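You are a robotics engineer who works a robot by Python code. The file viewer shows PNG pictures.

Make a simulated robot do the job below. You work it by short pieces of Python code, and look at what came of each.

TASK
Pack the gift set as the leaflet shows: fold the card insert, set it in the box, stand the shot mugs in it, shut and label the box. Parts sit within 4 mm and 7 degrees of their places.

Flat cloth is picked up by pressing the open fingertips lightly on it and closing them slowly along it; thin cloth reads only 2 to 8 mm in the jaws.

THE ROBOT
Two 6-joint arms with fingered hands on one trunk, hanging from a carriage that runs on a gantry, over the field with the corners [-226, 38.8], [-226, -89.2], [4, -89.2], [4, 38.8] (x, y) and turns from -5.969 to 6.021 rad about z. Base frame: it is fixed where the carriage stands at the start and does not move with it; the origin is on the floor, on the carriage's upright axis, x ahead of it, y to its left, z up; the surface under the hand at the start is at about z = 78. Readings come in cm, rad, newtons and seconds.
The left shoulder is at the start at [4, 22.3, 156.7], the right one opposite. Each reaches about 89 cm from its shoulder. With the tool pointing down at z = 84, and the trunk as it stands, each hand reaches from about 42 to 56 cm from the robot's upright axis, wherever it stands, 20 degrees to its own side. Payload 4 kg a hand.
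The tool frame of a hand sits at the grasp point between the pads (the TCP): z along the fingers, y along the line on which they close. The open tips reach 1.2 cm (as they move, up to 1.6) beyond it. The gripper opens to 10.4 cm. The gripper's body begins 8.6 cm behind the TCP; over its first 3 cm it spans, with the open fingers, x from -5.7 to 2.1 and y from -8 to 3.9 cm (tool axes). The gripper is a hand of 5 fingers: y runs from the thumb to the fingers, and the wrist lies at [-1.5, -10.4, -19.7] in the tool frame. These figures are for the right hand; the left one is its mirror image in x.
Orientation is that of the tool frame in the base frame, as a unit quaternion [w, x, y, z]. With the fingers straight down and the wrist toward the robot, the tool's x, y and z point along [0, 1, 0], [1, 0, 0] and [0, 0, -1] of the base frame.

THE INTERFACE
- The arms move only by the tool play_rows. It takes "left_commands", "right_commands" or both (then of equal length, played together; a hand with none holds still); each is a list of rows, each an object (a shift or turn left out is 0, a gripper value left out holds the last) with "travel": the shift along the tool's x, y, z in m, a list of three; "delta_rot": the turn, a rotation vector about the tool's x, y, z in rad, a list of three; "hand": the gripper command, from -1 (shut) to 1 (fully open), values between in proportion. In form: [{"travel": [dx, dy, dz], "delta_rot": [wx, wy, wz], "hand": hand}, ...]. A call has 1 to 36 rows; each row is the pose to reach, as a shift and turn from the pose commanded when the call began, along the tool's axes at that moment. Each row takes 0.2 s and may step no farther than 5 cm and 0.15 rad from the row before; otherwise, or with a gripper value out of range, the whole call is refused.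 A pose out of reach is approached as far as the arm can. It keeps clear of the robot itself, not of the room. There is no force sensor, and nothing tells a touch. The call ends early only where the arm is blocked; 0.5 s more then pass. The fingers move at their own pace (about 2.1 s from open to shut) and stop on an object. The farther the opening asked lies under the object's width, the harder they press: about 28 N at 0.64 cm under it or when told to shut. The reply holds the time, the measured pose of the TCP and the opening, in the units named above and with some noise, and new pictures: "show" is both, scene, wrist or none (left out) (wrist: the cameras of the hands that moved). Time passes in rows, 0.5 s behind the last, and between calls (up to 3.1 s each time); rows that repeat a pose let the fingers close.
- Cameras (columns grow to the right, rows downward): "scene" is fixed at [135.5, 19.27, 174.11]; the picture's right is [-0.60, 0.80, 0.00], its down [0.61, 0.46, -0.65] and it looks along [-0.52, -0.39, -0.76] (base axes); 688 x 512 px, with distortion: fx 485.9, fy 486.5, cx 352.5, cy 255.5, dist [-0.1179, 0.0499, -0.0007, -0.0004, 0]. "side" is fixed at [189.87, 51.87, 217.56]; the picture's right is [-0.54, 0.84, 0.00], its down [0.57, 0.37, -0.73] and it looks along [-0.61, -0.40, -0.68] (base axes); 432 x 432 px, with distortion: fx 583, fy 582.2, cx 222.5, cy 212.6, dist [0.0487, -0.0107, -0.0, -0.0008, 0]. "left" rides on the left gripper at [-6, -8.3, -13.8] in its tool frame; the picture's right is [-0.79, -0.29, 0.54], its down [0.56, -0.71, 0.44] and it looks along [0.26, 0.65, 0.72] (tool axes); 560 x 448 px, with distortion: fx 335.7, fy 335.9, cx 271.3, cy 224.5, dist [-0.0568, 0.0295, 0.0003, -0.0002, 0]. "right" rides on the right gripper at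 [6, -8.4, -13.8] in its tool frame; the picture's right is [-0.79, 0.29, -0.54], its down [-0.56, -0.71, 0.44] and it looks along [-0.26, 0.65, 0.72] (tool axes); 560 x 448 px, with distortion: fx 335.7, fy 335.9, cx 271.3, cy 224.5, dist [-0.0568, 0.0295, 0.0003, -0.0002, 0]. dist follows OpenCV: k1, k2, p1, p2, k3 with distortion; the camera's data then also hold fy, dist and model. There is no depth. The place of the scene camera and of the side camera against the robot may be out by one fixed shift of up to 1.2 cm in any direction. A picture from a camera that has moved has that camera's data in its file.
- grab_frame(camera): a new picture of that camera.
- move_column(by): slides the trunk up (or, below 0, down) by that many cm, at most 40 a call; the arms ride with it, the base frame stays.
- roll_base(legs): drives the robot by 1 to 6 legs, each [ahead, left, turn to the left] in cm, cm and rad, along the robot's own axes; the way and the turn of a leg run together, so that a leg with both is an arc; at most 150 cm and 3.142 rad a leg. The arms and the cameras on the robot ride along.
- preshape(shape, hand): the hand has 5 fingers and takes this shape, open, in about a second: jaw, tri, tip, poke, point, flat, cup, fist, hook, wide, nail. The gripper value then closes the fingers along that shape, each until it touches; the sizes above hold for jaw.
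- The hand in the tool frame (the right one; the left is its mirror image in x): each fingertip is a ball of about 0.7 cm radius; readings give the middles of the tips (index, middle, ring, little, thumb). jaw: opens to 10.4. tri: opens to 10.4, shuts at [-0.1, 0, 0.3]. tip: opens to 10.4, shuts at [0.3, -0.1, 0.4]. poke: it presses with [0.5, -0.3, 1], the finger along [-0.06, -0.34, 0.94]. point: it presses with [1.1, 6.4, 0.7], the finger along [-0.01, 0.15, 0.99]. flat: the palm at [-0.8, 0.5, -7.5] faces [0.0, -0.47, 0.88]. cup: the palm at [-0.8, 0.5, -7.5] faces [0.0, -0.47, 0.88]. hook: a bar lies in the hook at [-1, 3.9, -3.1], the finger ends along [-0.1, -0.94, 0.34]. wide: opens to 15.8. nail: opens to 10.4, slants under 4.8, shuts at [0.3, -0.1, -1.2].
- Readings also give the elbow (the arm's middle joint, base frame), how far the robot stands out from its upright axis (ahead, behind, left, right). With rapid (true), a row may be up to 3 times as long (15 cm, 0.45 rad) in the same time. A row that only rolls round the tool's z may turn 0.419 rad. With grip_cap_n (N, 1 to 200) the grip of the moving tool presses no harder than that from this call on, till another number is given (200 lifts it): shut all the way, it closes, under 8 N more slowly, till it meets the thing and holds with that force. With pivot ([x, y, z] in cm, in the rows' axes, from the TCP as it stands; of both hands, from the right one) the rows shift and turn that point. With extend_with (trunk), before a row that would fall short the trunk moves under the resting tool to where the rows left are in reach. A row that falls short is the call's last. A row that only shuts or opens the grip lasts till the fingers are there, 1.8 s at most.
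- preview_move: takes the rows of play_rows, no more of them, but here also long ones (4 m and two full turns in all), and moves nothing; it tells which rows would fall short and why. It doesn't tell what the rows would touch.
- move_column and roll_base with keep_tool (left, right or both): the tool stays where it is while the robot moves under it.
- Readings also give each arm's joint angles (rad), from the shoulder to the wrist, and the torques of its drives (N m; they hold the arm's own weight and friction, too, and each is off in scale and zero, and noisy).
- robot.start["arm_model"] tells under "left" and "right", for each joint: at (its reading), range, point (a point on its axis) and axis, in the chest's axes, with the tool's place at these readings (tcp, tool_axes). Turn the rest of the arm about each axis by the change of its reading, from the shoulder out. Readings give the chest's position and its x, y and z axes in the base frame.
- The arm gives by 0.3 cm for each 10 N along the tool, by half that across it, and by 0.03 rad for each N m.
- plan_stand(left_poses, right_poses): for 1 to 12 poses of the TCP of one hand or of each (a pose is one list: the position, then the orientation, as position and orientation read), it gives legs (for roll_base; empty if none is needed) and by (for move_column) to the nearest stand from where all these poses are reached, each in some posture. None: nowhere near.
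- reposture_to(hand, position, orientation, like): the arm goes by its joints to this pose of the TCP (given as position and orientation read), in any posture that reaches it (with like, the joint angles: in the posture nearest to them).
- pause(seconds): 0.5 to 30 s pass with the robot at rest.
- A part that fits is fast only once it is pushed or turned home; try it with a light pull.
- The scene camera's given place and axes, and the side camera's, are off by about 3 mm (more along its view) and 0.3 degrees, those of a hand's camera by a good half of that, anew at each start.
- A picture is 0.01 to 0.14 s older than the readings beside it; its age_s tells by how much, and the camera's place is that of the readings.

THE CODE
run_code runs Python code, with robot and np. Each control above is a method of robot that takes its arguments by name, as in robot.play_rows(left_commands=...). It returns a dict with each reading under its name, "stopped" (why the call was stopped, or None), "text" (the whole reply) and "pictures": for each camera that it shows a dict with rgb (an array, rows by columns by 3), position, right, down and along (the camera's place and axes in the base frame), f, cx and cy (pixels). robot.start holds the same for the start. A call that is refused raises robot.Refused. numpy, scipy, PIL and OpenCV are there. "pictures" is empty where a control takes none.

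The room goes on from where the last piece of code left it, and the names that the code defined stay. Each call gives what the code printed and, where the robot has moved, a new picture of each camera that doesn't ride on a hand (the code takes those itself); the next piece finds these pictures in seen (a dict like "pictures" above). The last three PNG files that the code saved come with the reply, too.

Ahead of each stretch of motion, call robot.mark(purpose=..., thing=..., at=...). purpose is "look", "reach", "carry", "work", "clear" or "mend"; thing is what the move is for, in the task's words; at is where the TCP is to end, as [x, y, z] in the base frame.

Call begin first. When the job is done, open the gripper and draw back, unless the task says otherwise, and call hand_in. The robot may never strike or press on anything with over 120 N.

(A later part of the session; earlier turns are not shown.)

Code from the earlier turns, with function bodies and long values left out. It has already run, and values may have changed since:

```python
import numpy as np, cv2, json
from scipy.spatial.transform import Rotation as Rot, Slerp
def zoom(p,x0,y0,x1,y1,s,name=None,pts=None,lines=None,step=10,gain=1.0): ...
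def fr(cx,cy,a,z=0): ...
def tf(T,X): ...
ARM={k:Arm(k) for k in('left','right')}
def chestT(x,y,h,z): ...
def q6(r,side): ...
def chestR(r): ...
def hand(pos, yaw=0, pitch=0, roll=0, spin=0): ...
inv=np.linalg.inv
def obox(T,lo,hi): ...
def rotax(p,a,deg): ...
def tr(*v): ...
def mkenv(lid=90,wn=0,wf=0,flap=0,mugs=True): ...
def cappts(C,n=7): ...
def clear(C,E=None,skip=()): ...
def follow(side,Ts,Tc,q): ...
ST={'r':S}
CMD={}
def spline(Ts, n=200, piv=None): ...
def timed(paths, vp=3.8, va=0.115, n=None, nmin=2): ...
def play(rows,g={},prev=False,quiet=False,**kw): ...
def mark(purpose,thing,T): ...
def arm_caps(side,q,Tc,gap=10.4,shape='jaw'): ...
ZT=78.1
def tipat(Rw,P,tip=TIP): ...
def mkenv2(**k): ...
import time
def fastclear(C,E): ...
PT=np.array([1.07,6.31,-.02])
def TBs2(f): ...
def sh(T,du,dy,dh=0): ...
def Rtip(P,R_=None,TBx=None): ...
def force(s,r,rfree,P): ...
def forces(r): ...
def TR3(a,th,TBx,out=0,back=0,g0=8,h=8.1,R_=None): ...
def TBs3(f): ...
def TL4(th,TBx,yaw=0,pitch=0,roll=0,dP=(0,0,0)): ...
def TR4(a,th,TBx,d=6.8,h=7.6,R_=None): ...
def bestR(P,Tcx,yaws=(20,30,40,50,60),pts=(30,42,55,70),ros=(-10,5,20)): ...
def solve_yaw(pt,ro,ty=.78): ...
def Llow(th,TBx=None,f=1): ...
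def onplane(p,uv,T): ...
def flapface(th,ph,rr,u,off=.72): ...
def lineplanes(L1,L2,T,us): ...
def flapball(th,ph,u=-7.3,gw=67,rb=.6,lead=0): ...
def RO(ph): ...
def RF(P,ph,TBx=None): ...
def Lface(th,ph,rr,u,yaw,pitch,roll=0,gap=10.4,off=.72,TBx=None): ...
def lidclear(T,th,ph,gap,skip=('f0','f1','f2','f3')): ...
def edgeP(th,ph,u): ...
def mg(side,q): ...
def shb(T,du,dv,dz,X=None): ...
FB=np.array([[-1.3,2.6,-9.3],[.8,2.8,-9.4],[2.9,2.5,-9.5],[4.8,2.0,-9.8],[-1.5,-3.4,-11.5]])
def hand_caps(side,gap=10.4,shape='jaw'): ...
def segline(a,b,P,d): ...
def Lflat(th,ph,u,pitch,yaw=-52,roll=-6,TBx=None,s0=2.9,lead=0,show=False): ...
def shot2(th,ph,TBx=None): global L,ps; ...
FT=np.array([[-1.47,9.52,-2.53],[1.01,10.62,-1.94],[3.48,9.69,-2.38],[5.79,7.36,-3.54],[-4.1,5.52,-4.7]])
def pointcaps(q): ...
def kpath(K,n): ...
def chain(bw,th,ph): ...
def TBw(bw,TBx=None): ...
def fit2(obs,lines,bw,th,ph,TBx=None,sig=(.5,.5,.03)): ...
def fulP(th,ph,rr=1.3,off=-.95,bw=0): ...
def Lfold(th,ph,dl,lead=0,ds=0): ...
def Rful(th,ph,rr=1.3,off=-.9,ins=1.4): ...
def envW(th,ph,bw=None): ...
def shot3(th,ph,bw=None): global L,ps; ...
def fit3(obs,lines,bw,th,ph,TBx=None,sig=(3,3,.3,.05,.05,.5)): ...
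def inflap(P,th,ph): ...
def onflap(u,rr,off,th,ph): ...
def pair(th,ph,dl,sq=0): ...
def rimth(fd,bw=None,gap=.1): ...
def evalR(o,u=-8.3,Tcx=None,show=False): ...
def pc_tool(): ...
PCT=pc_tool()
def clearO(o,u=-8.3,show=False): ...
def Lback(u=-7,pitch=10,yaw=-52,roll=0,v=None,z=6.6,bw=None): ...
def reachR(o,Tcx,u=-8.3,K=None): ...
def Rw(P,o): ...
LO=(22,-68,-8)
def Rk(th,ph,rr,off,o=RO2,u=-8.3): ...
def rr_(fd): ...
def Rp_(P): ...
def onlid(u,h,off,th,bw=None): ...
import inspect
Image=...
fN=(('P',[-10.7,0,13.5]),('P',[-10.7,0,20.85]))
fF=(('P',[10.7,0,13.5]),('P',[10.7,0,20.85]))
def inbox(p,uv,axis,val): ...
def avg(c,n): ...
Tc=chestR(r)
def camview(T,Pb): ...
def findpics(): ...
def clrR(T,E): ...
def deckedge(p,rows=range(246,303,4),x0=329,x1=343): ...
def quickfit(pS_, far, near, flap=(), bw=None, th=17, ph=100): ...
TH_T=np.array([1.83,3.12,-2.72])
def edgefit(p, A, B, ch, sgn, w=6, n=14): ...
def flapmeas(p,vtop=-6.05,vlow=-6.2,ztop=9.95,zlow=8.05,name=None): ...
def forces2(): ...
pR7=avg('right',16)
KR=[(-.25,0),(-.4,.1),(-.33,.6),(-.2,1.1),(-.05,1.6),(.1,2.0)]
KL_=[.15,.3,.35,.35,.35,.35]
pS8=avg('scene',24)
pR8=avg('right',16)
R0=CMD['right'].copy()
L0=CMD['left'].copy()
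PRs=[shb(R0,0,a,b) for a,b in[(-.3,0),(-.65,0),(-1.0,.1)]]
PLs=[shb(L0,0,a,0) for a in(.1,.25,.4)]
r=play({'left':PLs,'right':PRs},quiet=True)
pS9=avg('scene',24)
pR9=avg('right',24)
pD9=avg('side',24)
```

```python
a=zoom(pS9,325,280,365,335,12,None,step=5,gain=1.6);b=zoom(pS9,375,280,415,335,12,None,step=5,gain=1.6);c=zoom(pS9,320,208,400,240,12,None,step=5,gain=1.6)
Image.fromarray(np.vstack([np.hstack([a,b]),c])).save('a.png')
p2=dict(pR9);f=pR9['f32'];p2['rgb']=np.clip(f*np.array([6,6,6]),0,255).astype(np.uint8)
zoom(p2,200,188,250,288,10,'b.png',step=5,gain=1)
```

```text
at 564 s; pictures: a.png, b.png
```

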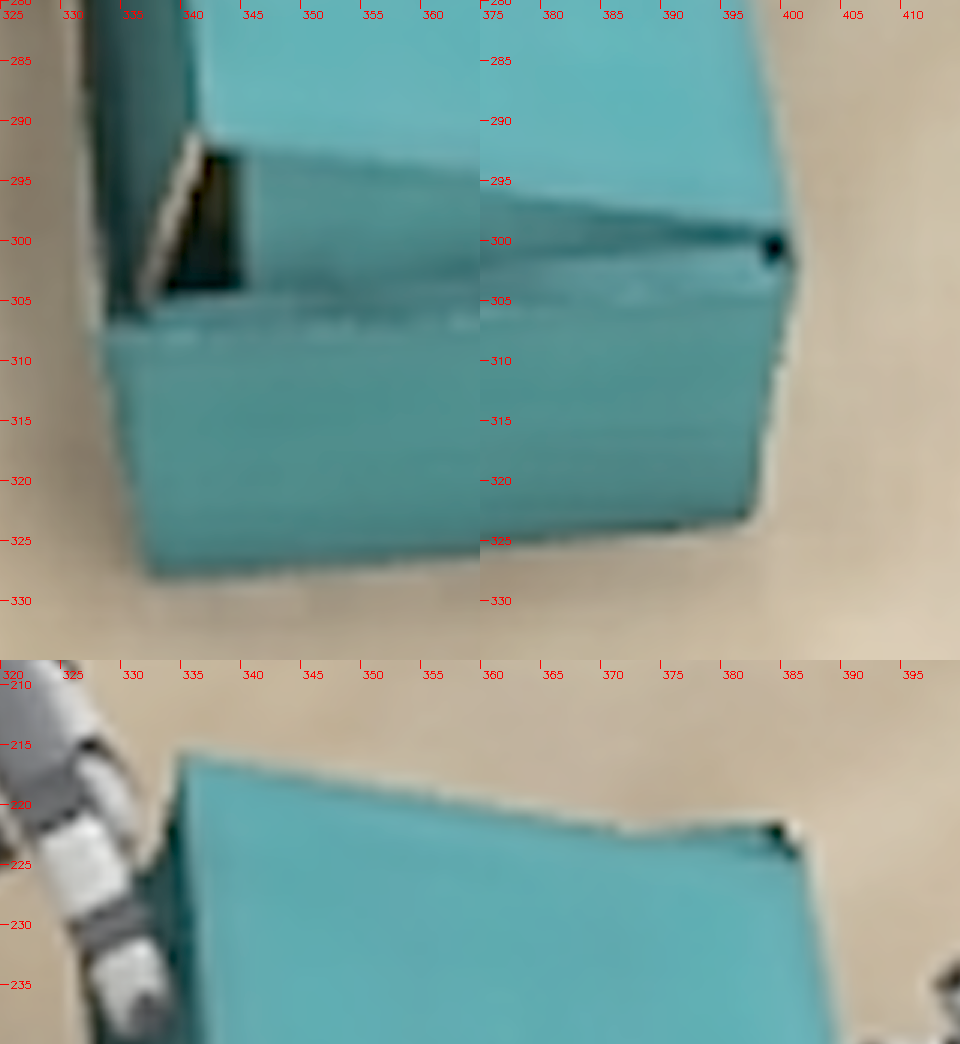

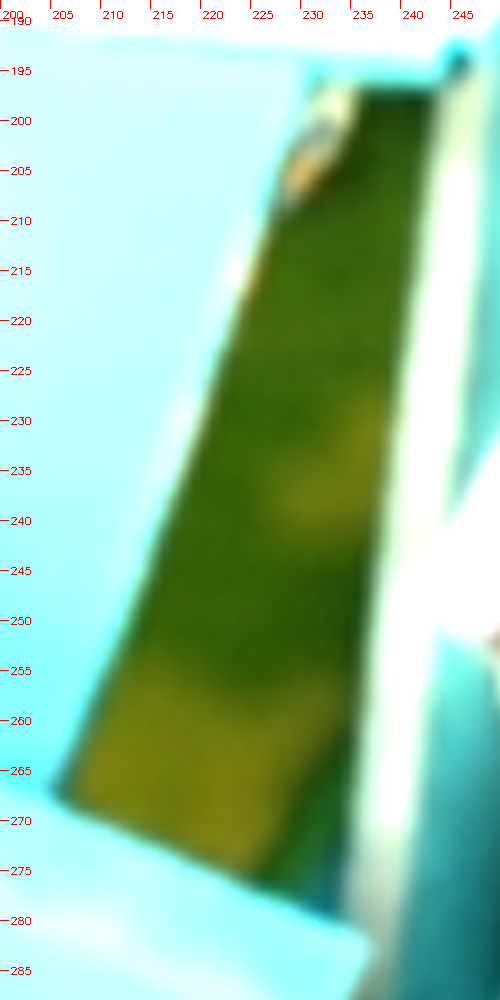

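```python
obs=[(pS9,('B',[12.35,-6.95,0]),(337.2,328.4)),(pS9,('B',[12.35,6.95,0]),(397.8,323.4)),(pS9,('L',[11.28,0,13.5]),(341.3,292)),(pS9,('L',[-11.28,0,13.5]),(335.3,215.8)),
(pS9,('B',[12.35,6.95,8.23]),(401.6,302.9)),(pS9,('B',[-12.35,6.95,8.23]),(385.3,221.5)),(pS9,('L',[11.28,0,0]),(400.7,299)),(pS9,('L',[-11.28,0,0]),(386.8,223.9)),
(pR9,('B',[-12.35,-6.95,0]),(196.5,405.3)),(pR9,('B',[-12.35,-6.95,8.23]),(241,293)),(pR9,('L',[11.28,0,0]),(183,136.5)),(pR9,('L',[11.28,0,13.5]),(296.7,141.8)),(pR9,('L',[-11.28,0,13.5]),(245,193.5))]
lines=[(pR9,('B',[-12.35,-6.95,0]),('B',[-12.35,6.95,0]),(0,317)),(pR9,('L',[-11.28,0,0]),('L',[-11.28,0,13.5]),(40,179.5)),
(pR9,*fN,(245.3,205)),(pR9,*fN,(237.5,280)),(pS9,*fF,(340,295)),(pS9,*fF,(337.2,303))]
X,(bw,th,ph)=fit3(obs,lines,2,19,97,sig=(3,3,.3,.003,.003,.1))
TB=fr(X[0,3],X[1,3],np.arctan2(X[1,0],X[0,0]),ZT)
c,dv=flapmeas(pR9,-5.7,-6.3,ztop=11.5,zlow=8.5)
for uv in[(225.3,275),(229,266),(232.5,260)]:print('deck edge',inbox(pR9,uv,2,4.35).round(2))
for uv in[(236,197),(233,205),(229.5,208.5)]:print('blue',inbox(pR9,uv,0,7.2).round(2))
print(inbox(pR9,(231.5,277),2,.22),inbox(pR9,(234.5,269),2,.22),tf(inv(TB),np.array(pR9['position'],float)))
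for x in(341,342,343,344):print(inbox(pS9,(x,297),2,4.35).round(2),pS9['f32'][295:300,x].mean(0).round(0))
```

```text
res [ 0.  -0.2 -0.6  0.3  1.8 -0.9 -0.9 -0.4 -2.7  0.3 -0.7  0.4  0.5 -0.4  0.1  1.4 -0.7 -0.2 -1.2 -0.1 -4.1  0.5  1.   0.6  0.2  0.1 -0.4  0.4  0.9
  0.3  0.2  0.5] 
d [-0.12  0.09] [-0.8 -0.  -0. ] bw,th,ph [ 2.6 18.6 96.3] chain [[7.28, 8.26], [-5.52, 12.56], [-7.09, 5.38]] 
corner z NF NB FF FB [0.06 0.06 0.08 0.08] from start [-3.82  0.48] 42.2
wall edge dv -0.16 slope 0.1 | flap inner: v(10.5) -5.84 v(8.3) -6.30 lean 12.1 deg (mad 0.006) -> v(4.35) -7.14, corrected -6.98
deck edge [-5.21 -5.19  4.35]
deck edge [-3.88 -5.05  4.35]
deck edge [-2.85 -5.02  4.35]
blue [ 7.2  -1.89  5.66]
blue [ 7.2  -1.86  4.7 ]
blue [ 7.2  -1.62  4.17]
[ 1.28 -4.97  0.22] [ 2.81 -4.82  0.22] [-25.7   -7.82  17.58]
[ 6.71 -5.51  4.35] [24. 22. 14.]
[ 6.73 -5.28  4.35] [8. 9. 3.]
[ 6.75 -5.06  4.35] [14. 16.  8.]
[ 6.77 -4.83  4.35] [ 8. 16.  9.]
at 564 s; pictures: none, as the robot has not moved
```

```python
BW=2.6
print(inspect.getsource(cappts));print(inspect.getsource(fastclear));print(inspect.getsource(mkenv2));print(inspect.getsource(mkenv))
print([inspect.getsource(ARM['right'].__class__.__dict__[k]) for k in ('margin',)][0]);print(ARM['right'].__dict__.keys())
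for sh_,g_ in(('tip',0),('tri',0),('jaw',0)):
    print(sh_);
    for c in hand_caps('right',g_,sh_):print('  ',np.round(c[0],1),np.round(c[1],1),c[2],c[3])
```

```text
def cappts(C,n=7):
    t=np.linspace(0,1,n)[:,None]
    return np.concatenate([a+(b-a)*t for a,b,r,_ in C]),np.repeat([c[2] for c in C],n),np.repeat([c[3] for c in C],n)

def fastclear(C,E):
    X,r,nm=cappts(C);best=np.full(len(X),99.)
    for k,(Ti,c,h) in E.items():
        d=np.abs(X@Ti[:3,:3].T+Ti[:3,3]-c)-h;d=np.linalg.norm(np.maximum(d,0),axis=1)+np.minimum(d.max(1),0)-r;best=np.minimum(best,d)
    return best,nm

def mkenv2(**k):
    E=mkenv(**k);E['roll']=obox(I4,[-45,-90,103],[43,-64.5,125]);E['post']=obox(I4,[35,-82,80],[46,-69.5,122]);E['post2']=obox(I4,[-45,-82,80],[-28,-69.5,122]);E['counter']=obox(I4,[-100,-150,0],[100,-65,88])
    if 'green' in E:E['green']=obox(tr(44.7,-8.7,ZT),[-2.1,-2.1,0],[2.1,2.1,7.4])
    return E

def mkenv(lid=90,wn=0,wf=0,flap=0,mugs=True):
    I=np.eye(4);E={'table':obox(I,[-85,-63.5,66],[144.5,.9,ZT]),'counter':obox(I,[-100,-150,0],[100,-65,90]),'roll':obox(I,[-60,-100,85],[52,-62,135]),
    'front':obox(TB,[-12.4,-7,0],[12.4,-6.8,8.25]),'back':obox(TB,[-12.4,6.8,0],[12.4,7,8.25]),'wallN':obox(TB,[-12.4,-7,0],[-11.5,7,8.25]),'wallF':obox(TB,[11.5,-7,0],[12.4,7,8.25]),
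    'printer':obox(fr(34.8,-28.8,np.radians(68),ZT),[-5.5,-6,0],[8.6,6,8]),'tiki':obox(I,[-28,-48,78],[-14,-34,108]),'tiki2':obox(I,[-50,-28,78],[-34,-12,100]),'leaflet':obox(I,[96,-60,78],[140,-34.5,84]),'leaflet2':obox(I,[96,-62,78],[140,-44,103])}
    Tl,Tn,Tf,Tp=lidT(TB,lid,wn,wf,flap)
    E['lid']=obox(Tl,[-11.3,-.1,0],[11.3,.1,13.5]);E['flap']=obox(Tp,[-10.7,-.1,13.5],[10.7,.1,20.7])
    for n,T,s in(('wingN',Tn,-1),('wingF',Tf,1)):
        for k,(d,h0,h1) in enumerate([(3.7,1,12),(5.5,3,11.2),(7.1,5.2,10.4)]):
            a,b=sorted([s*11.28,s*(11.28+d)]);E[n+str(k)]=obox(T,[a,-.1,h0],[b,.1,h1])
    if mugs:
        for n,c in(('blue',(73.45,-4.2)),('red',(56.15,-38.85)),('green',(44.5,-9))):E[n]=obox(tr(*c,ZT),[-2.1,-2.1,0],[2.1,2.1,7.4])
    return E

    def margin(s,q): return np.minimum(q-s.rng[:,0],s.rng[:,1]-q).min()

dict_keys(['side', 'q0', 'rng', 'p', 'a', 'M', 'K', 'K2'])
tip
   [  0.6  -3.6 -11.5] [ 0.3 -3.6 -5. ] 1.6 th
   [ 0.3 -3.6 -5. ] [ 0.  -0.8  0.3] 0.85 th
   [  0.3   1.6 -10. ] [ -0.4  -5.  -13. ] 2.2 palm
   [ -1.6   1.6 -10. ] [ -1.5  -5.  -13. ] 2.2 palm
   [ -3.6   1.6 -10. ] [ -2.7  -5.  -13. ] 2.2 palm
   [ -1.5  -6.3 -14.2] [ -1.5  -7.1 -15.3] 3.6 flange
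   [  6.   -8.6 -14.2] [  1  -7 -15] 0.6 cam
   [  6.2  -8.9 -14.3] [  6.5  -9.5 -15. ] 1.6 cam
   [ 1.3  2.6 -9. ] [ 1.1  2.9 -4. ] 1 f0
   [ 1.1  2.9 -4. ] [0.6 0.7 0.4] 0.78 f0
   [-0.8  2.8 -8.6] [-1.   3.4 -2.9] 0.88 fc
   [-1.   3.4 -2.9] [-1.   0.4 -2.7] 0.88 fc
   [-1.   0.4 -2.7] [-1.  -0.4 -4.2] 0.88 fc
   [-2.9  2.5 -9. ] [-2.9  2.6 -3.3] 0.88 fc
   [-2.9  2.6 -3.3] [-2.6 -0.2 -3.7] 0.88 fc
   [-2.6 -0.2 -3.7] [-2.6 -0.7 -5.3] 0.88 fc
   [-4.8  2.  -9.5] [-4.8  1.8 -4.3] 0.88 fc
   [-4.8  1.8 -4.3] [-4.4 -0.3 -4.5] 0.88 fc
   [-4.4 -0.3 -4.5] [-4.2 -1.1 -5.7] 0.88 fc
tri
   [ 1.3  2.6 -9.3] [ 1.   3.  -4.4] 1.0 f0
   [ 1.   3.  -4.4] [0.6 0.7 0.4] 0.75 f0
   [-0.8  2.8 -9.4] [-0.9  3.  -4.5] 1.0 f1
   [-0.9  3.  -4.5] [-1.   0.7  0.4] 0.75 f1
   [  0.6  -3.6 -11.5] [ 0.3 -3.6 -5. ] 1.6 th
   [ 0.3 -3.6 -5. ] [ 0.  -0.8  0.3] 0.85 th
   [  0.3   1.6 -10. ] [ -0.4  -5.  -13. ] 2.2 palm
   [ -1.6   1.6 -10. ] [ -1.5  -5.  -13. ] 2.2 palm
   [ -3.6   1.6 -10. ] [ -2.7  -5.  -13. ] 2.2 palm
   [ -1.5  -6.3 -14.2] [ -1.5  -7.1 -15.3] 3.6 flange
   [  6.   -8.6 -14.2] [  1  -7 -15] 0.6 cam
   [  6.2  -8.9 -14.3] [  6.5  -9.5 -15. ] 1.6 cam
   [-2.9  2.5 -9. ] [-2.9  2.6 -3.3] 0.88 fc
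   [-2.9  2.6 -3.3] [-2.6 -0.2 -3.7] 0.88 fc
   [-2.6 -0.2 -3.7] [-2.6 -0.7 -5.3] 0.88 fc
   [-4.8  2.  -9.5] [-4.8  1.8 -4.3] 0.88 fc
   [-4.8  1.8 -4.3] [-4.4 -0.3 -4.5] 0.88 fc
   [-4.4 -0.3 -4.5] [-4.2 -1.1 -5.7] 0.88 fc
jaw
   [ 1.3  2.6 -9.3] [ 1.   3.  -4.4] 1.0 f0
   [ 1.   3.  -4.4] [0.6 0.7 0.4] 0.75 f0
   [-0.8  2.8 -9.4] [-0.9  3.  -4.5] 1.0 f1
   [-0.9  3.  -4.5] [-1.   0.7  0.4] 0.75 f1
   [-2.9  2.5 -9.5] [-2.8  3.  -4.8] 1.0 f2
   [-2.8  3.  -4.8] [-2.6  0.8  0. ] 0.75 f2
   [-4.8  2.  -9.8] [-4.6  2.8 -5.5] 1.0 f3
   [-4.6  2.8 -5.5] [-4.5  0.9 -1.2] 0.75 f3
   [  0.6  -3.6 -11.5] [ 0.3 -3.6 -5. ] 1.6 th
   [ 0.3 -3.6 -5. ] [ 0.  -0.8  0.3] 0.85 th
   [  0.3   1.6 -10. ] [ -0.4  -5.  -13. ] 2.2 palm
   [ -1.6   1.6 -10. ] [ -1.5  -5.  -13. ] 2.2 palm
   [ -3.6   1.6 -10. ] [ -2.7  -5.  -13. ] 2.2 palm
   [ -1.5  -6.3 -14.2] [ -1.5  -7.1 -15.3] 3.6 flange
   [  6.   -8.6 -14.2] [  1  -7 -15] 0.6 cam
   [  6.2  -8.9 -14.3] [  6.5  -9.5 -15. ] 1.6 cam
at 564 s; pictures: none, as the robot has not moved
```

```python
def envD(th,ph,ms=.5,fw=4.4):
    E=envW(th,ph);E['front']=obox(TB@rotax([0,-6.85,0],[1,0,0],fw),[-12.4,-6.97,0],[12.4,-6.72,8.25]);del E['mugs']
    for i,u in enumerate((-7.2,0,7.2)):
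        for k,a in enumerate((0,30,60)):E['mug%d%d'%(i,k)]=obox(TB@fr(u,ms,np.radians(a),0),[-1.72,-1.72,0],[1.72,1.72,7.55])
    E['deck']=obox(TB,[-10.9,-5.5,0],[10.9,6,4.35]);return E
BOXK=('front','back','wall','lid','flap','wing','mug','deck')
def sub_(E):return {k:v for k,v in E.items() if k.startswith(BOXK)}
PX_,PR_,PN_=cappts(PCT+[(np.array([1.2,6,-2.]),np.array([1.1,6.2,-.9]),.72,'f0')],9)
def clrT(T,E,X0=PX_,R0=PR_,N0=PN_):
    X=tf(T,X0);best=(9,'','')
    for k,(Ti,c,h) in E.items():
        d=np.abs(X@Ti[:3,:3].T+Ti[:3,3]-c)-h;d=np.linalg.norm(np.maximum(d,0),axis=1)+np.minimum(d.max(1),0)-R0;i=d.argmin()
        if d[i]<best[0]:best=(round(float(d[i]),2),str(N0[i]),k)
    return best
ED=sub_(envD(64,75));good=[]
for yaw in range(10,131,10):
  for pit in range(-20,61,10):
    for rol in range(-20,61,10):
      R_=hand([0,0,0],yaw,pit,rol)[:3,:3];b=None
      for u in(0,-2,-3.6):
        for v in(-3.0,-3.7,-4.4):
            c=min(clrT(tipat(R_,tf(TB,[u,vv,5.05]),PT),ED) for vv in(v,v-.9))
            if b is None or c[0]>b[0][0]:b=(c,u,v)
      if b[0][0]>.15:good.append(((yaw,pit,rol),)+b)
print(len(good))
for g_ in good[::max(1,len(good)//60)]:print(g_)
```

```text
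0
at 564 s; pictures: none, as the robot has not moved
```

```python
ED2={k:v for k,v in ED.items() if k!='deck'};res_=[]
for yaw in range(0,141,10):
  for pit in range(-30,61,10):
    for rol in range(-30,71,10):
      R_=hand([0,0,0],yaw,pit,rol)[:3,:3];b=None
      for u in(0,-2,-3.6):
        for v in(-2.8,-3.5,-4.2):
            c=min(clrT(tipat(R_,tf(TB,[u,vv,5.05]),PT),ED2) for vv in(v,v-.9))
            if b is None or c[0]>b[0][0]:b=(c,u,v)
      res_.append(((yaw,pit,rol),)+b)
res_.sort(key=lambda x:-x[1][0])
for g_ in res_[:60]:print(g_)
```

```text
((110, -10, -20), (-0.17, 'fc', 'front'), 0, -3.5)
((100, -10, -20), (-0.21, 'fc', 'front'), 0, -4.2)
((120, -10, -20), (-0.21, 'palm', 'flap'), 0, -2.8)
((60, -20, 30), (-0.23, 'th', 'front'), 0, -4.2)
((130, -10, -20), (-0.23, 'th', 'front'), 0, -2.8)
((100, -10, -30), (-0.26, 'palm', 'flap'), 0, -4.2)
((130, -10, -10), (-0.28, 'fc', 'front'), 0, -2.8)
((100, -10, -10), (-0.29, 'fc', 'front'), 0, -2.8)
((110, -10, -30), (-0.29, 'palm', 'flap'), 0, -3.5)
((110, -10, -10), (-0.29, 'fc', 'front'), 0, -2.8)
((120, -10, -10), (-0.29, 'fc', 'front'), 0, -2.8)
((60, -30, 30), (-0.31, 'fc', 'front'), 0, -4.2)
((140, -10, -10), (-0.31, 'th', 'front'), 0, -2.8)
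((50, -30, 30), (-0.34, 'fc', 'front'), 0, -4.2)
((90, -10, -10), (-0.35, 'fc', 'front'), 0, -4.2)
((110, -20, 0), (-0.35, 'fc', 'front'), 0, -4.2)
((120, -20, 0), (-0.35, 'fc', 'front'), 0, -4.2)
((50, -20, 30), (-0.36, 'fc', 'front'), 0, -4.2)
((60, -10, 30), (-0.36, 'th', 'front'), 0, -4.2)
((120, 20, 0), (-0.36, 'f0', 'front'), 0, -4.2)
((100, -20, 0), (-0.37, 'palm', 'flap'), 0, -4.2)
((120, -10, -30), (-0.37, 'palm', 'flap'), 0, -2.8)
((120, 20, -10), (-0.38, 'th', 'front'), 0, -4.2)
((70, -30, 30), (-0.39, 'fc', 'front'), 0, -4.2)
((70, -10, 20), (-0.39, 'fc', 'front'), 0, -4.2)
((80, -30, 10), (-0.4, 'fc', 'front'), 0, -4.2)
((120, 20, -20), (-0.41, 'th', 'front'), 0, -4.2)
((130, -20, 0), (-0.41, 'palm', 'flap'), 0, -4.2)
((50, -30, 10), (-0.42, 'fc', 'front'), 0, -4.2)
((70, -20, 30), (-0.42, 'th', 'front'), 0, -4.2)
((130, 20, 0), (-0.42, 'f0', 'front'), 0, -4.2)
((50, -10, 30), (-0.43, 'fc', 'front'), 0, -4.2)
((130, 20, -10), (-0.43, 'f0', 'front'), 0, -4.2)
((120, 20, -30), (-0.44, 'f0', 'front'), 0, -4.2)
((130, 20, 10), (-0.45, 'f0', 'front'), 0, -4.2)
((70, -30, 10), (-0.46, 'fc', 'front'), 0, -4.2)
((120, 10, 30), (-0.46, 'th', 'front'), 0, -4.2)
((60, -30, 10), (-0.47, 'fc', 'front'), 0, -4.2)
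((80, -30, 40), (-0.48, 'th', 'front'), 0, -4.2)
((90, -20, 30), (-0.48, 'th', 'front'), 0, -4.2)
((100, -10, 30), (-0.48, 'th', 'front'), 0, -4.2)
((110, -20, 10), (-0.48, 'palm', 'flap'), 0, -2.8)
((70, -30, 40), (-0.49, 'th', 'front'), 0, -4.2)
((80, -20, 30), (-0.49, 'th', 'front'), 0, -4.2)
((80, -10, -10), (-0.49, 'palm', 'flap'), 0, -4.2)
((90, -30, 50), (-0.49, 'th', 'front'), 0, -4.2)
((120, 20, 10), (-0.49, 'f0', 'front'), 0, -4.2)
((40, -30, 30), (-0.5, 'fc', 'front'), 0, -4.2)
((130, 20, -20), (-0.5, 'f0', 'front'), 0, -4.2)
((60, 0, 20), (-0.51, 'fc', 'front'), 0, -4.2)
((60, 10, 20), (-0.51, 'fc', 'front'), 0, -4.2)
((90, -20, 0), (-0.51, 'palm', 'flap'), 0, -4.2)
((40, -20, 20), (-0.52, 'fc', 'front'), 0, -2.8)
((90, -20, 40), (-0.52, 'th', 'front'), 0, -4.2)
((130, 20, 20), (-0.52, 'f0', 'front'), 0, -4.2)
((70, -20, 40), (-0.53, 'fc', 'front'), 0, -3.5)
((140, -20, 10), (-0.53, 'fc', 'front'), 0, -4.2)
((40, -30, 20), (-0.54, 'fc', 'front'), 0, -2.8)
((80, -10, 20), (-0.54, 'th', 'front'), 0, -4.2)
((120, 10, 20), (-0.54, 'th', 'front'), 0, -4.2)
at 564 s; pictures: none, as the robot has not moved
```

```python
print(FB,FT)
def shapepts(shape,gap,side='right'):
    C=hand_caps(side,gap,shape);return cappts(C,7)
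MIRX=np.array([-1,1,1])
SH={'flat':(shapepts('flat',10.4),FT*MIRX),'tip0':(shapepts('tip',0),np.array([[.6,.7,.4],[0,-.8,.3]])),'jaw0':(shapepts('jaw',0),np.array([[.6,.7,.4],[-1,.7,.4],[-2.6,.8,0],[-4.5,.9,-1.2],[0,-.8,.3]])),'point':((PX_,PR_,PN_),np.array([PT,TH_T]))}
RS=Rot.random(14000,random_state=1).as_matrix()
WRIST=np.array([-1.5,-10.4,-19.7])
Eb={k:v for k,v in sub_(envD(62,72)).items() if k!='deck'}
found={}
t0=time.time()
for nm,((X0,R0_,N0),tips_) in SH.items():
    o=[]
    for R_ in RS:
        tz=tips_@R_[2];i=tz.argmin();w=(R_@(WRIST-tips_[i]))@TB[:3,:3]
        if w[2]<4 or w[0]>-4 or w[1]>8:continue
        if ((X0-tips_[i])@R_[2]-R0_).min()<-.9:continue
        b=None
        for u,v in((0,-3),(0,-4),(-2.5,-3),(-2.5,-4)):
            c=min(clrT(tipat(R_,tf(TB,[u,vv,5.05]),tips_[i]),Eb,X0,R0_,N0) for vv in(v,v-.9))
            if b is None or c[0]>b[0][0]:b=(c,u,v)
        if b[0][0]>-.1:o.append((b,i,R_,w))
    o.sort(key=lambda x:-x[0][0][0]);found[nm]=o;print(nm,len(o),round(time.time()-t0))
    for b,i,R_,w in o[:12]:print('  ',b,i,'wrist',w.round(0),'toolx',(R_[:,0]@TB[:3,:3]).round(1))
```

```text
[[ -1.3   2.6  -9.3]
 [  0.8   2.8  -9.4]
 [  2.9   2.5  -9.5]
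 [  4.8   2.   -9.8]
 [ -1.5  -3.4 -11.5]] [[-1.47  9.52 -2.53]
 [ 1.01 10.62 -1.94]
 [ 3.48  9.69 -2.38]
 [ 5.79  7.36 -3.54]
 [-4.1   5.52 -4.7 ]]
flat 11 25
   ((0.38, 'f1', 'front'), 0, -3) 1 wrist [ -5. -13.  24.] toolx [ 1.  -0.1  0.1]
   ((0.33, 'th', 'flap'), 0, -3) 1 wrist [ -6. -12.  24.] toolx [ 1.  -0.1  0.2]
   ((0.32, 'th', 'flap'), 0, -3) 1 wrist [ -5. -13.  24.] toolx [1.  0.  0.2]
   ((0.12, 'palm', 'wingN2'), -2.5, -3) 4 wrist [-18.  -3.  13.] toolx [-0.3  0.6 -0.7]
   ((0.09, 'f1', 'front'), 0, -3) 1 wrist [ -7. -14.  23.] toolx [ 1.  -0.3  0.1]
   ((0.08, 'f1', 'front'), 0, -4) 1 wrist [ -9. -10.  24.] toolx [ 0.9 -0.1  0.3]
   ((-0.02, 'flange', 'flap'), 0, -3) 0 wrist [-17.  -6.  19.] toolx [-0.7  0.3 -0.7]
   ((-0.03, 'f3', 'front'), 0, -3) 1 wrist [-10. -12.  23.] toolx [-0.9  0.2 -0.3]
   ((-0.06, 'palm', 'flap'), 0, -3) 1 wrist [ -6. -10.  25.] toolx [-1.   0.1 -0.2]
   ((-0.07, 'f2', 'front'), -2.5, -3) 4 wrist [-17.  -4.  14.] toolx [-0.4  0.6 -0.7]
   ((-0.09, 'palm', 'wingN2'), -2.5, -4) 4 wrist [-17.  -1.  15.] toolx [-0.4  0.5 -0.8]
tip0 1 35
   ((-0.02, 'th', 'front'), 0, -3) 0 wrist [ -8. -12.  18.] toolx [-0.2 -0.7 -0.7]
jaw0 2 49
   ((-0.07, 'f3', 'front'), -2.5, -3) 2 wrist [ -5. -15.  16.] toolx [-0.5  0.7  0.5]
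   ((-0.07, 'f0', 'mug01'), -2.5, -3) 2 wrist [ -7. -15.  16.] toolx [-0.6  0.7  0.4]
point 0 63
at 564 s; pictures: none, as the robot has not moved
```

```python
r=ST['r'];qr=q6(r,'right');ql=q6(r,'left');Tc=chestR(r);print(Tc[:3,3],np.degrees(np.arctan2(Tc[1,0],Tc[0,0])),LO)
print(ARM['right'].rng.round(2))
def envShift(dv,th=18.6,ph=96.3,du=0):
    global TB
    t=TB;TB=TB@tr(du,dv,0);E=envW(th,ph);E['front']=obox(TB@rotax([0,-6.85,0],[1,0,0],4.4),[-12.4,-6.97,0],[12.4,-6.72,8.25]);TB=t;return E
E0=envShift(0);Eb=sub_(E0);EO={k:v for k,v in E0.items() if k not in Eb}
ZH=4.0;VC=-(6.97+ZH*.077+.72)
ors=[]
for yaw in(48,52,56,60,66):
  for pit in(15,25,35,45):
    for rol in(0,10,20,30):
      T=Rw(np.array([0,VC,ZH]),(yaw,pit,rol));m=PN_!='f0';c=clrT(T,{**Eb,'table':E0['table']},PX_[m],PR_[m],PN_[m]);c2=clrT(T,Eb,PX_[~m][:18],PR_[~m][:18],PN_[~m][:18])
      if c[0]>.15 and c2[0]>0:ors.append((yaw,pit,rol));print((yaw,pit,rol),c,c2,tf(T,WRIST).round(0))
```

```text
[  3.56 -18.25 119.91] -2.6881567548998353 (22, -68, -8)
[[-1.15  2.97]
 [-0.4   2.57]
 [ 0.03  2.51]
 [-2.86  2.86]
 [-2.01  2.01]
 [-3.    3.  ]]
(48, 15, 30) (0.4, 'th', 'front') (0.67, 'f0', 'front') [ 74. -51.  94.]
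(52, 15, 20) (0.34, 'th', 'front') (0.41, 'f0', 'front') [ 74. -50.  95.]
(52, 15, 30) (0.66, 'th', 'front') (0.71, 'f0', 'front') [ 76. -51.  94.]
(52, 25, 20) (0.19, 'th', 'front') (0.42, 'f0', 'front') [ 72. -51.  91.]
(52, 25, 30) (0.41, 'th', 'front') (0.69, 'f0', 'front') [ 73. -52.  90.]
(56, 15, 10) (0.29, 'th', 'front') (0.15, 'f0', 'front') [ 74. -49.  96.]
(56, 15, 20) (0.6, 'th', 'front') (0.46, 'f0', 'front') [ 76. -50.  95.]
(56, 15, 30) (0.92, 'th', 'front') (0.76, 'f0', 'front') [ 77. -52.  94.]
(56, 25, 10) (0.28, 'th', 'front') (0.21, 'f0', 'front') [ 72. -51.  92.]
(56, 25, 20) (0.48, 'th', 'front') (0.49, 'f0', 'front') [ 73. -52.  91.]
(56, 25, 30) (0.69, 'th', 'front') (0.76, 'f0', 'front') [ 75. -52.  90.]
(56, 35, 0) (0.19, 'th', 'front') (0.01, 'f0', 'front') [ 70. -51.  89.]
(56, 35, 10) (0.24, 'th', 'front') (0.26, 'f0', 'front') [ 70. -51.  88.]
(56, 35, 20) (0.32, 'th', 'front') (0.5, 'f0', 'front') [ 71. -52.  87.]
(56, 35, 30) (0.3, 'fc', 'table') (0.73, 'f0', 'front') [ 72. -52.  86.]
(56, 45, 0) (0.24, 'th', 'front') (0.09, 'f0', 'front') [ 69. -51.  84.]
(56, 45, 10) (0.17, 'th', 'front') (0.29, 'f0', 'front') [ 69. -52.  84.]
(60, 15, 10) (0.55, 'th', 'front') (0.2, 'f0', 'front') [ 75. -50.  96.]
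(60, 15, 20) (0.86, 'th', 'front') (0.5, 'f0', 'front') [ 77. -51.  95.]
(60, 15, 30) (1.17, 'th', 'front') (0.79, 'f0', 'front') [ 79. -52.  94.]
(60, 25, 0) (0.39, 'th', 'front') (0.01, 'f0', 'front') [ 72. -50.  93.]
(60, 25, 10) (0.56, 'th', 'front') (0.28, 'f0', 'front') [ 73. -51.  92.]
(60, 25, 20) (0.76, 'th', 'front') (0.56, 'f0', 'front') [ 75. -52.  91.]
(60, 25, 30) (0.96, 'th', 'front') (0.82, 'f0', 'front') [ 76. -53.  90.]
(60, 35, 0) (0.48, 'th', 'front') (0.11, 'f0', 'front') [ 71. -52.  89.]
(60, 35, 10) (0.53, 'th', 'front') (0.34, 'f0', 'front') [ 72. -52.  88.]
(60, 35, 20) (0.61, 'th', 'front') (0.58, 'f0', 'front') [ 73. -53.  87.]
(60, 35, 30) (0.3, 'fc', 'table') (0.81, 'f0', 'front') [ 74. -53.  86.]
(60, 45, 0) (0.53, 'th', 'front') (0.2, 'f0', 'front') [ 71. -52.  84.]
(60, 45, 10) (0.47, 'th', 'front') (0.39, 'f0', 'front') [ 71. -52.  84.]
(66, 15, 10) (0.94, 'th', 'front') (0.27, 'f0', 'front') [ 77. -50.  96.]
(66, 15, 20) (1.23, 'th', 'front') (0.56, 'f0', 'front') [ 80. -51.  95.]
(66, 15, 30) (1.53, 'th', 'front') (0.84, 'f0', 'front') [ 81. -52.  94.]
(66, 25, 0) (0.81, 'th', 'front') (0.12, 'f0', 'front') [ 74. -51.  93.]
(66, 25, 10) (0.98, 'th', 'front') (0.38, 'f0', 'front') [ 76. -52.  92.]
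(66, 25, 20) (1.16, 'th', 'front') (0.65, 'f0', 'front') [ 77. -53.  91.]
(66, 25, 30) (1.36, 'th', 'front') (0.9, 'f0', 'front') [ 79. -53.  90.]
(66, 35, 0) (0.92, 'th', 'front') (0.24, 'f0', 'front') [ 74. -53.  89.]
(66, 35, 10) (0.97, 'th', 'front') (0.47, 'f0', 'front') [ 75. -53.  88.]
(66, 35, 20) (1.04, 'th', 'front') (0.7, 'f0', 'front') [ 75. -53.  87.]
(66, 35, 30) (0.3, 'fc', 'table') (0.92, 'f0', 'front') [ 76. -54.  86.]
(66, 45, 0) (0.84, 'fc', 'table') (0.36, 'f0', 'front') [ 73. -53.  84.]
(66, 45, 10) (0.5, 'fc', 'table') (0.54, 'f0', 'front') [ 74. -53.  84.]
at 564 s; pictures: none, as the robot has not moved
```

```python
def Lpose(u,v,o=(22,-68,-8),z=7.3):return Lback(u,o[0],o[1],o[2],v=v,z=z)
print(tf(inv(TB),tf(CMD['left'],FT)).round(1))
out=[];t0=time.time()
for h in(5,10,15,20,25,30):
  for y in(-26,-22,-18.3,-14):
    for z in(119.9,114,109,104):
      Tx=chestT(3.7,y,np.radians(h),z);b=(-1,)
      for o in[(52,25,20),(56,25,10),(56,35,10),(56,35,20),(56,45,0)]:
        Q=follow('right',[Rw(np.array([0,v,ZH]),o) for v in(VC+5,VC,VC-6.5)],Tx,np.array([.8,.1,1.0,1.2,-1.3,-1]))
        if Q is None:continue
        m=min(mg('right',q) for q in Q)
        if m>b[0]:b=(m,o,Q)
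      if b[0]<.3:continue
      QL=follow('left',[Lpose(-1.4,v,z=6) for v in(14.5,11,8,5)],Tx,ql)
      mL=-1 if QL is None else min(mg('left',q) for q in QL)
      cR=min(clear(arm_caps('right',q,Tx,0,'tip')[:6],EO)[0] for q in b[2]);cL=None if QL is None else min(clear(arm_caps('left',q,Tx,10,'flat')[:6],EO)[0] for q in QL)
      print(h,y,z,round(b[0],2),b[1],b[2][-1].round(2),cR,'L',round(mL,2),cL,None if QL is None else QL[-1].round(2))
```

```text
[[-7.5 10.3  7.9]
 [-5.7  8.3  7.4]
 [-3.   8.4  7.1]
 [ 0.1 10.   7. ]
 [-8.4 15.4  8.8]]
10 -26 104 0.45 (56, 45, 0) [ 0.97  0.31  0.75  1.49 -1.07 -1.3 ] (-5.7, 'elbow', 'table') L 0.21 (-2.8, 'elbow', 'table') [ 0.91 -0.11  1.15  0.94 -1.68 -0.9 ]
10 -22 104 0.37 (56, 45, 0) [ 1.03  0.37  0.62  1.55 -1.13 -1.38] (-5.6, 'elbow', 'table') L 0.03 (-3.2, 'elbow', 'table') [ 0.89 -0.19  1.17  0.87 -1.66 -0.88]
15 -26 109 0.45 (56, 35, 10) [ 0.93  0.39  0.75  1.39 -1.14 -1.07] (-1.2, 'elbow', 'table') L 0.02 (2.9, 'elbow', 'table') [ 0.97 -0.19  0.87  0.9  -1.57 -1.09]
15 -26 104 0.57 (56, 45, 0) [ 0.83  0.43  0.96  1.54 -1.03 -1.19] (-6.9, 'elbow', 'table') L -0.01 (-0.9, 'elbow', 'table') [ 0.99 -0.2   0.98  0.9  -1.65 -0.98]
15 -22 109 0.37 (56, 35, 10) [ 0.99  0.45  0.61  1.45 -1.19 -1.17] (-0.9, 'elbow', 'table') L -0.2 (2.4, 'elbow', 'table') [ 0.94 -0.27  0.9   0.84 -1.54 -1.06]
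15 -22 104 0.52 (56, 45, 0) [ 0.86  0.5   0.87  1.62 -1.08 -1.25] (-6.4, 'elbow', 'table') L -0.24 (-1.4, 'elbow', 'table') [ 0.97 -0.28  1.01  0.83 -1.62 -0.95]
15 -18.3 104 0.45 (56, 45, 0) [ 0.91  0.55  0.75  1.67 -1.15 -1.34] (-5.6, 'elbow', 'table') L -0.45 (-1.4, 'elbow', 'table') [ 0.95 -0.35  1.01  0.77 -1.59 -0.94]
20 -26 114 0.44 (56, 25, 10) [ 0.89  0.47  0.74  1.28 -1.18 -1.02] (3.5, 'elbow', 'table') L -1 None None
20 -26 109 0.57 (56, 35, 10) [ 0.78  0.52  0.94  1.47 -1.1  -0.97] (-2.0, 'elbow', 'table') L -0.22 (4.9, 'elbow', 'table') [ 1.12 -0.27  0.56  0.9  -1.47 -1.21]
20 -26 104 0.66 (56, 45, 0) [ 0.7   0.56  1.1   1.63 -0.97 -1.12] (-7.3, 'elbow', 'table') L -0.25 (1.1, 'elbow', 'table') [ 1.09 -0.28  0.76  0.88 -1.58 -1.07]
20 -22 114 0.36 (56, 25, 10) [ 0.95  0.53  0.6   1.33 -1.22 -1.13] (4.0, 'elbow', 'table') L -1 None None
20 -22 109 0.51 (56, 35, 10) [ 0.81  0.59  0.85  1.54 -1.15 -1.05] (-1.2, 'elbow', 'table') L -0.42 (4.3, 'elbow', 'table') [ 1.07 -0.34  0.63  0.84 -1.46 -1.16]
20 -22 104 0.61 (56, 45, 0) [ 0.72  0.63  1.02  1.72 -1.02 -1.19] (-6.3, 'elbow', 'table') L -0.47 (0.5, 'elbow', 'table') [ 1.06 -0.36  0.8   0.82 -1.56 -1.03]
20 -18.3 109 0.43 (56, 25, 10) [ 0.94  0.61  0.72  1.35 -1.31 -1.02] (0.8, 'elbow', 'table') L -0.6 (4.2, 'elbow', 'table') [ 1.05 -0.4   0.65  0.79 -1.42 -1.13]
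20 -18.3 104 0.55 (56, 45, 0) [ 0.75  0.69  0.92  1.79 -1.08 -1.26] (-5.0, 'elbow', 'table') L -1 None None
20 -14 104 0.44 (56, 45, 0) [ 0.83  0.74  0.73  1.84 -1.18 -1.37] (-3.1, 'elbow', 'table') L -1 None None
25 -26 119.9 0.34 (56, 25, 10) [ 0.85  0.55  0.57  1.42 -1.11 -1.21] (5.4, 'wristB', 'counter') L -1 None None
25 -26 114 0.56 (56, 25, 10) [ 0.73  0.6   0.93  1.38 -1.15 -0.92] (3.2, 'elbow', 'table') L -1 None None
25 -26 109 0.65 (56, 35, 10) [ 0.64  0.66  1.08  1.58 -1.04 -0.91] (-1.8, 'elbow', 'table') L -1 None None
25 -26 104 0.72 (56, 45, 0) [ 0.57  0.72  1.2   1.75 -0.88 -1.08] (-6.7, 'elbow', 'table') L -1 None None
25 -22 114 0.5 (56, 25, 10) [ 0.76  0.66  0.84  1.45 -1.19 -1.01] (4.2, 'elbow', 'table') L -1 None None
25 -22 109 0.6 (56, 25, 10) [ 0.73  0.7   1.    1.44 -1.22 -0.85] (0.5, 'elbow', 'table') L -1 None None
25 -22 104 0.68 (56, 35, 10) [ 0.65  0.77  1.13  1.64 -1.09 -0.84] (-3.9, 'elbow', 'table') L -1 None None
25 -18.3 114 0.41 (56, 25, 10) [ 0.82  0.71  0.69  1.49 -1.24 -1.12] (5.4, 'wristB', 'counter') L -1 None None
25 -18.3 109 0.54 (56, 25, 10) [ 0.77  0.75  0.9   1.5  -1.26 -0.93] (2.0, 'elbow', 'table') L -1 None None
25 -18.3 104 0.62 (56, 35, 10) [ 0.67  0.83  1.03  1.72 -1.14 -0.92] (-1.8, 'elbow', 'table') L -1 None None
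25 -14 109 0.42 (56, 25, 10) [ 0.86  0.8   0.71  1.52 -1.33 -1.07] (4.0, 'elbow', 'table') L -1 None None
25 -14 104 0.53 (56, 35, 10) [ 0.73  0.87  0.88  1.77 -1.22 -1.03] (0.9, 'elbow', 'table') L -1 None None
30 -26 119.9 0.48 (56, 25, 10) [ 0.64  0.68  0.8   1.55 -1.07 -1.09] (5.4, 'wristB', 'counter') L -1 None None
30 -26 114 0.63 (56, 25, 10) [ 0.57  0.75  1.05  1.52 -1.08 -0.86] (2.4, 'elbow', 'counter') L -1 None None
30 -26 109 0.71 (56, 25, 10) [ 0.57  0.8   1.18  1.5  -1.11 -0.72] (0.6, 'elbow', 'table') L -1 None None
30 -26 104 0.76 (56, 25, 10) [ 0.6   0.84  1.27  1.48 -1.15 -0.61] (-2.7, 'elbow', 'table') L -1 None None
30 -22 119.9 0.39 (56, 25, 10) [ 0.7   0.73  0.66  1.6  -1.13 -1.2 ] (5.4, 'wristB', 'counter') L -1 None None
30 -22 114 0.58 (56, 25, 10) [ 0.58  0.81  0.97  1.61 -1.12 -0.95] (3.5, 'elbow', 'counter') L -1 None None
30 -22 109 0.67 (56, 25, 10) [ 0.57  0.87  1.11  1.6  -1.13 -0.8 ] (1.2, 'elbow', 'counter') L -1 None None
30 -22 104 0.72 (56, 35, 10) [ 0.47  0.95  1.21  1.83 -0.98 -0.84] (-1.8, 'elbow', 'counter') L -1 None None
30 -18.3 114 0.51 (56, 25, 10) [ 0.62  0.85  0.85  1.67 -1.17 -1.05] (5.4, 'wristB', 'counter') L -1 None None
30 -18.3 109 0.61 (56, 25, 10) [ 0.58  0.92  1.01  1.67 -1.18 -0.89] (2.7, 'elbow', 'counter') L -1 None None
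30 -18.3 104 0.67 (56, 25, 10) [ 0.6   0.97  1.11  1.67 -1.2  -0.77] (0.6, 'elbow', 'counter') L -1 None None
30 -14 114 0.36 (56, 25, 10) [ 0.76  0.88  0.6   1.66 -1.28 -1.21] (5.4, 'wristB', 'counter') L -1 None None
30 -14 109 0.51 (56, 25, 10) [ 0.65  0.96  0.85  1.71 -1.26 -1.02] (5.4, 'wristB', 'counter') L -1 None None
30 -14 104 0.58 (56, 25, 10) [ 0.64  1.01  0.97  1.73 -1.27 -0.89] (3.6, 'elbow', 'counter') L -1 None None
at 564 s; pictures: none, as the robot has not moved
```

```python
print(tf(inv(TB),tf(CMD['right'],PT)).round(2))
OP=(45,30,15);dirp=np.array([np.sin(np.radians(7)),np.cos(np.radians(7)),0])
Pc_=np.array([-8.6,-8.2,6.2])
keys=[CMD['right'],Rw(np.array([-7.4,-8.2,10.3]),(50,29.5,17)),Rw(np.array([-8.5,-9.1,7.8]),(46,30,15)),Rw(Pc_-dirp*.3,OP)]
PA=spline(keys,30,PT);PB_=[Rw(Pc_+dirp*s,OP) for s in np.linspace(-.3,7.5,16)]
Q=follow('right',PA+PB_,Tc,qr);print(None if Q is None else (min(mg('right',q) for q in Q),Q[[0,15,29,-1]].round(2)))
print(min(clrT(T,Eb) for T in PA))
# predicted box pose
TBp=TB@tr(22,0,0)@rotax([0,0,0],[0,0,1],-14)@tr(-22,0,0);print(TBp[:2,3])
t=TB;TB=TBp
for o in[(38,25,20),(42,25,10),(42,35,10),(42,35,20)]:
    Q2=follow('right',[Rw(np.array([0,v,4.2]),o) for v in(VC+6,VC,VC-8)],Tc,Q[-1]);print(o,None if Q2 is None else Q2.round(2).tolist())
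for yw in(-68,-76,-82):
  for z in(6,7.3):
    QL=follow('left',[Lpose(-4,v,(22,yw,-8),z) for v in(8,14,16.5)],Tc,ql);print(yw,z,None if QL is None else (QL.round(2).tolist(),clear(arm_caps('left',QL[-1],Tc,10,'flat'),EO)))
TB=t
```

```text
[-6.09 -6.87 11.1 ]
(0.4575509557202922, array([[ 0.92,  0.14,  0.78,  1.2 , -1.31, -0.97],
       [ 0.77,  0.18,  0.97,  1.2 , -1.21, -0.91],
       [ 0.7 ,  0.17,  1.01,  1.19, -1.14, -0.92],
       [ 0.49,  0.06,  1.37,  1.02, -1.15, -0.74]]))
(-0.02, 'th', 'front')
[ 72.89 -18.39]
(38, 25, 20) [[0.55, -0.16, 1.23, 0.73, -1.05, -0.59], [0.67, -0.05, 1.05, 0.88, -1.04, -0.67], [0.97, 0.09, 0.5, 1.13, -0.99, -0.99]]
(42, 25, 10) [[0.56, -0.17, 1.23, 0.68, -1.06, -0.75], [0.68, -0.06, 1.06, 0.83, -1.04, -0.82], [0.96, 0.08, 0.56, 1.07, -0.99, -1.1]]
(42, 35, 10) [[0.51, -0.14, 1.22, 0.9, -0.91, -0.91], [0.62, -0.02, 1.05, 1.07, -0.91, -1.0], [1.01, 0.11, 0.33, 1.42, -0.91, -1.44]]
(42, 35, 20) None
-68 6 ([[0.42, 0.16, 1.49, 1.11, -1.47, -0.95], [0.33, 0.32, 1.58, 1.27, -1.46, -0.94], [0.29, 0.39, 1.6, 1.34, -1.44, -0.95]], [(4.8, 'f3', 'table'), (22.5, 'f0', 'printer'), (40.9, 'upper', 'tiki')])
-68 7.3 ([[0.42, 0.17, 1.52, 1.11, -1.49, -0.92], [0.33, 0.33, 1.61, 1.27, -1.47, -0.91], [0.3, 0.4, 1.63, 1.35, -1.45, -0.91]], [(6.1, 'f3', 'table'), (22.5, 'f0', 'printer'), (40.9, 'upper', 'tiki')])
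-76 6 ([[0.54, 0.17, 1.29, 1.17, -1.57, -1.1], [0.45, 0.31, 1.4, 1.31, -1.59, -1.09], [0.42, 0.37, 1.42, 1.37, -1.59, -1.09]], [(4.8, 'f3', 'table'), (22.9, 'f0', 'printer'), (40.9, 'upper', 'tiki')])
-76 7.3 ([[0.54, 0.18, 1.33, 1.17, -1.59, -1.06], [0.45, 0.32, 1.43, 1.31, -1.6, -1.05], [0.42, 0.38, 1.46, 1.38, -1.6, -1.05]], [(6.1, 'f3', 'table'), (22.9, 'f0', 'printer'), (40.9, 'upper', 'tiki')])
-82 6 ([[0.65, 0.17, 1.11, 1.18, -1.65, -1.22], [0.56, 0.29, 1.24, 1.3, -1.68, -1.2], [0.52, 0.35, 1.27, 1.36, -1.69, -1.2]], [(4.8, 'f3', 'table'), (23.1, 'f0', 'printer'), (40.9, 'upper', 'tiki')])
-82 7.3 ([[0.65, 0.17, 1.16, 1.18, -1.66, -1.18], [0.56, 0.3, 1.28, 1.31, -1.7, -1.16], [0.52, 0.35, 1.31, 1.37, -1.7, -1.16]], [(6.1, 'f3', 'table'), (23.1, 'f0', 'printer'), (40.9, 'upper', 'tiki')])
at 564 s; pictures: none, as the robot has not moved
```

```python
OP=(47,29,16);dirp=np.array([-.14,.99,0]);Pc_=np.array([-8.4,-8.2,6.2])
keys=[CMD['right'],Rw(np.array([-7.2,-8.3,10.4]),(51,29,17)),Rw(np.array([-8.2,-9.2,7.9]),(48,29,16)),Rw(Pc_-dirp*.4,OP)]
PA=spline(keys,30,PT);PB_=[Rw(Pc_+dirp*s,(OP[0]-3*s/7.5,OP[1]-2*s/7.5,OP[2])) for s in np.linspace(-.4,7.3,20)]
Q=follow('right',PA+PB_,Tc,qr);print(min(mg('right',q) for q in Q),min(clrT(T,Eb) for T in PA))
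t=TB;TB=TB@tr(-1.5,0,0)@tr(22,0,0)@rotax([0,0,0],[0,0,1],-14)@tr(-22,0,0);Lw_=Lpose(-4,16,(22,-74,-8),6.6);TB=t
rowsR=timed({'right':PA},vp=1.5,va=.1)['right']+timed({'right':PB_},vp=1.25,va=.1)['right']
rowsL=timed({'left':spline([CMD['left'],Lw_],40)},n=len(rowsR))['left']
QL=follow('left',rowsL,Tc,ql);print(min(mg('left',q) for q in QL),len(rowsR),[round(tf(inv(TB),tf(T,FT[1]))[1],1) for T in rowsL],[round(tf(inv(TB),tf(T,PT))[1],1) for T in rowsR])
if min(mg('right',q) for q in Q)>.2 and min(mg('left',q) for q in QL)>.2:
    mark('mend','gift box',rowsR[-1])
    r=play({'left':rowsL,'right':rowsR});print('reach' in r['text'])
    pS=avg('scene',12);pR=avg('right',6)
    zoom(pS,315,190,440,340,7,'a.png',step=10,gain=1.3);zoom(pR,0,0,400,448,2.4,'b.png',step=20,gain=1.5)
```

```text
0.4662633437448517 (0.14, 'th', 'front')
0.39202551415092646 16 [np.float64(8.6), np.float64(9.4), np.float64(10.3), np.float64(11.3), np.float64(12.2), np.float64(13.2), np.float64(14.1), np.float64(15.1), np.float64(16.0), np.float64(17.0), np.float64(17.9), np.float64(18.9), np.float64(19.8), np.float64(20.8), np.float64(21.5), np.float64(21.8)] [np.float64(-7.2), np.float64(-8.1), np.float64(-8.7), np.float64(-9.1), np.float64(-9.1), np.float64(-8.8), np.float64(-8.6), np.float64(-8.2), np.float64(-7.3), np.float64(-6.3), np.float64(-5.3), np.float64(-4.2), np.float64(-3.2), np.float64(-2.1), np.float64(-1.3), np.float64(-1.0)]
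t 568.0 stopped None base [3.76, -18.36, -0.049] chest [3.58, -18.28, 119.92]
left [56.47, 0.9, 79.19] [0.199, 0.967, 0.151, -0.04] gap 9.62 q [ 0.35  0.36  1.55  1.34 -1.54 -1.  ]
right [65.86, -34.07, 81.23] [-0.032, 0.405, 0.874, 0.265] gap 0.0 q [ 0.48  0.08  1.42  0.99 -1.2  -0.68]
left meas-cmd [ 0.02 -0.19  0.07] [-0.1  -0.12  0.22]
right meas-cmd [ 0.08 -0.18  0.  ] [-0.21 -0.19 -0.  ]
False
at 568 s; pictures: scene, side, a.png, b.png
```

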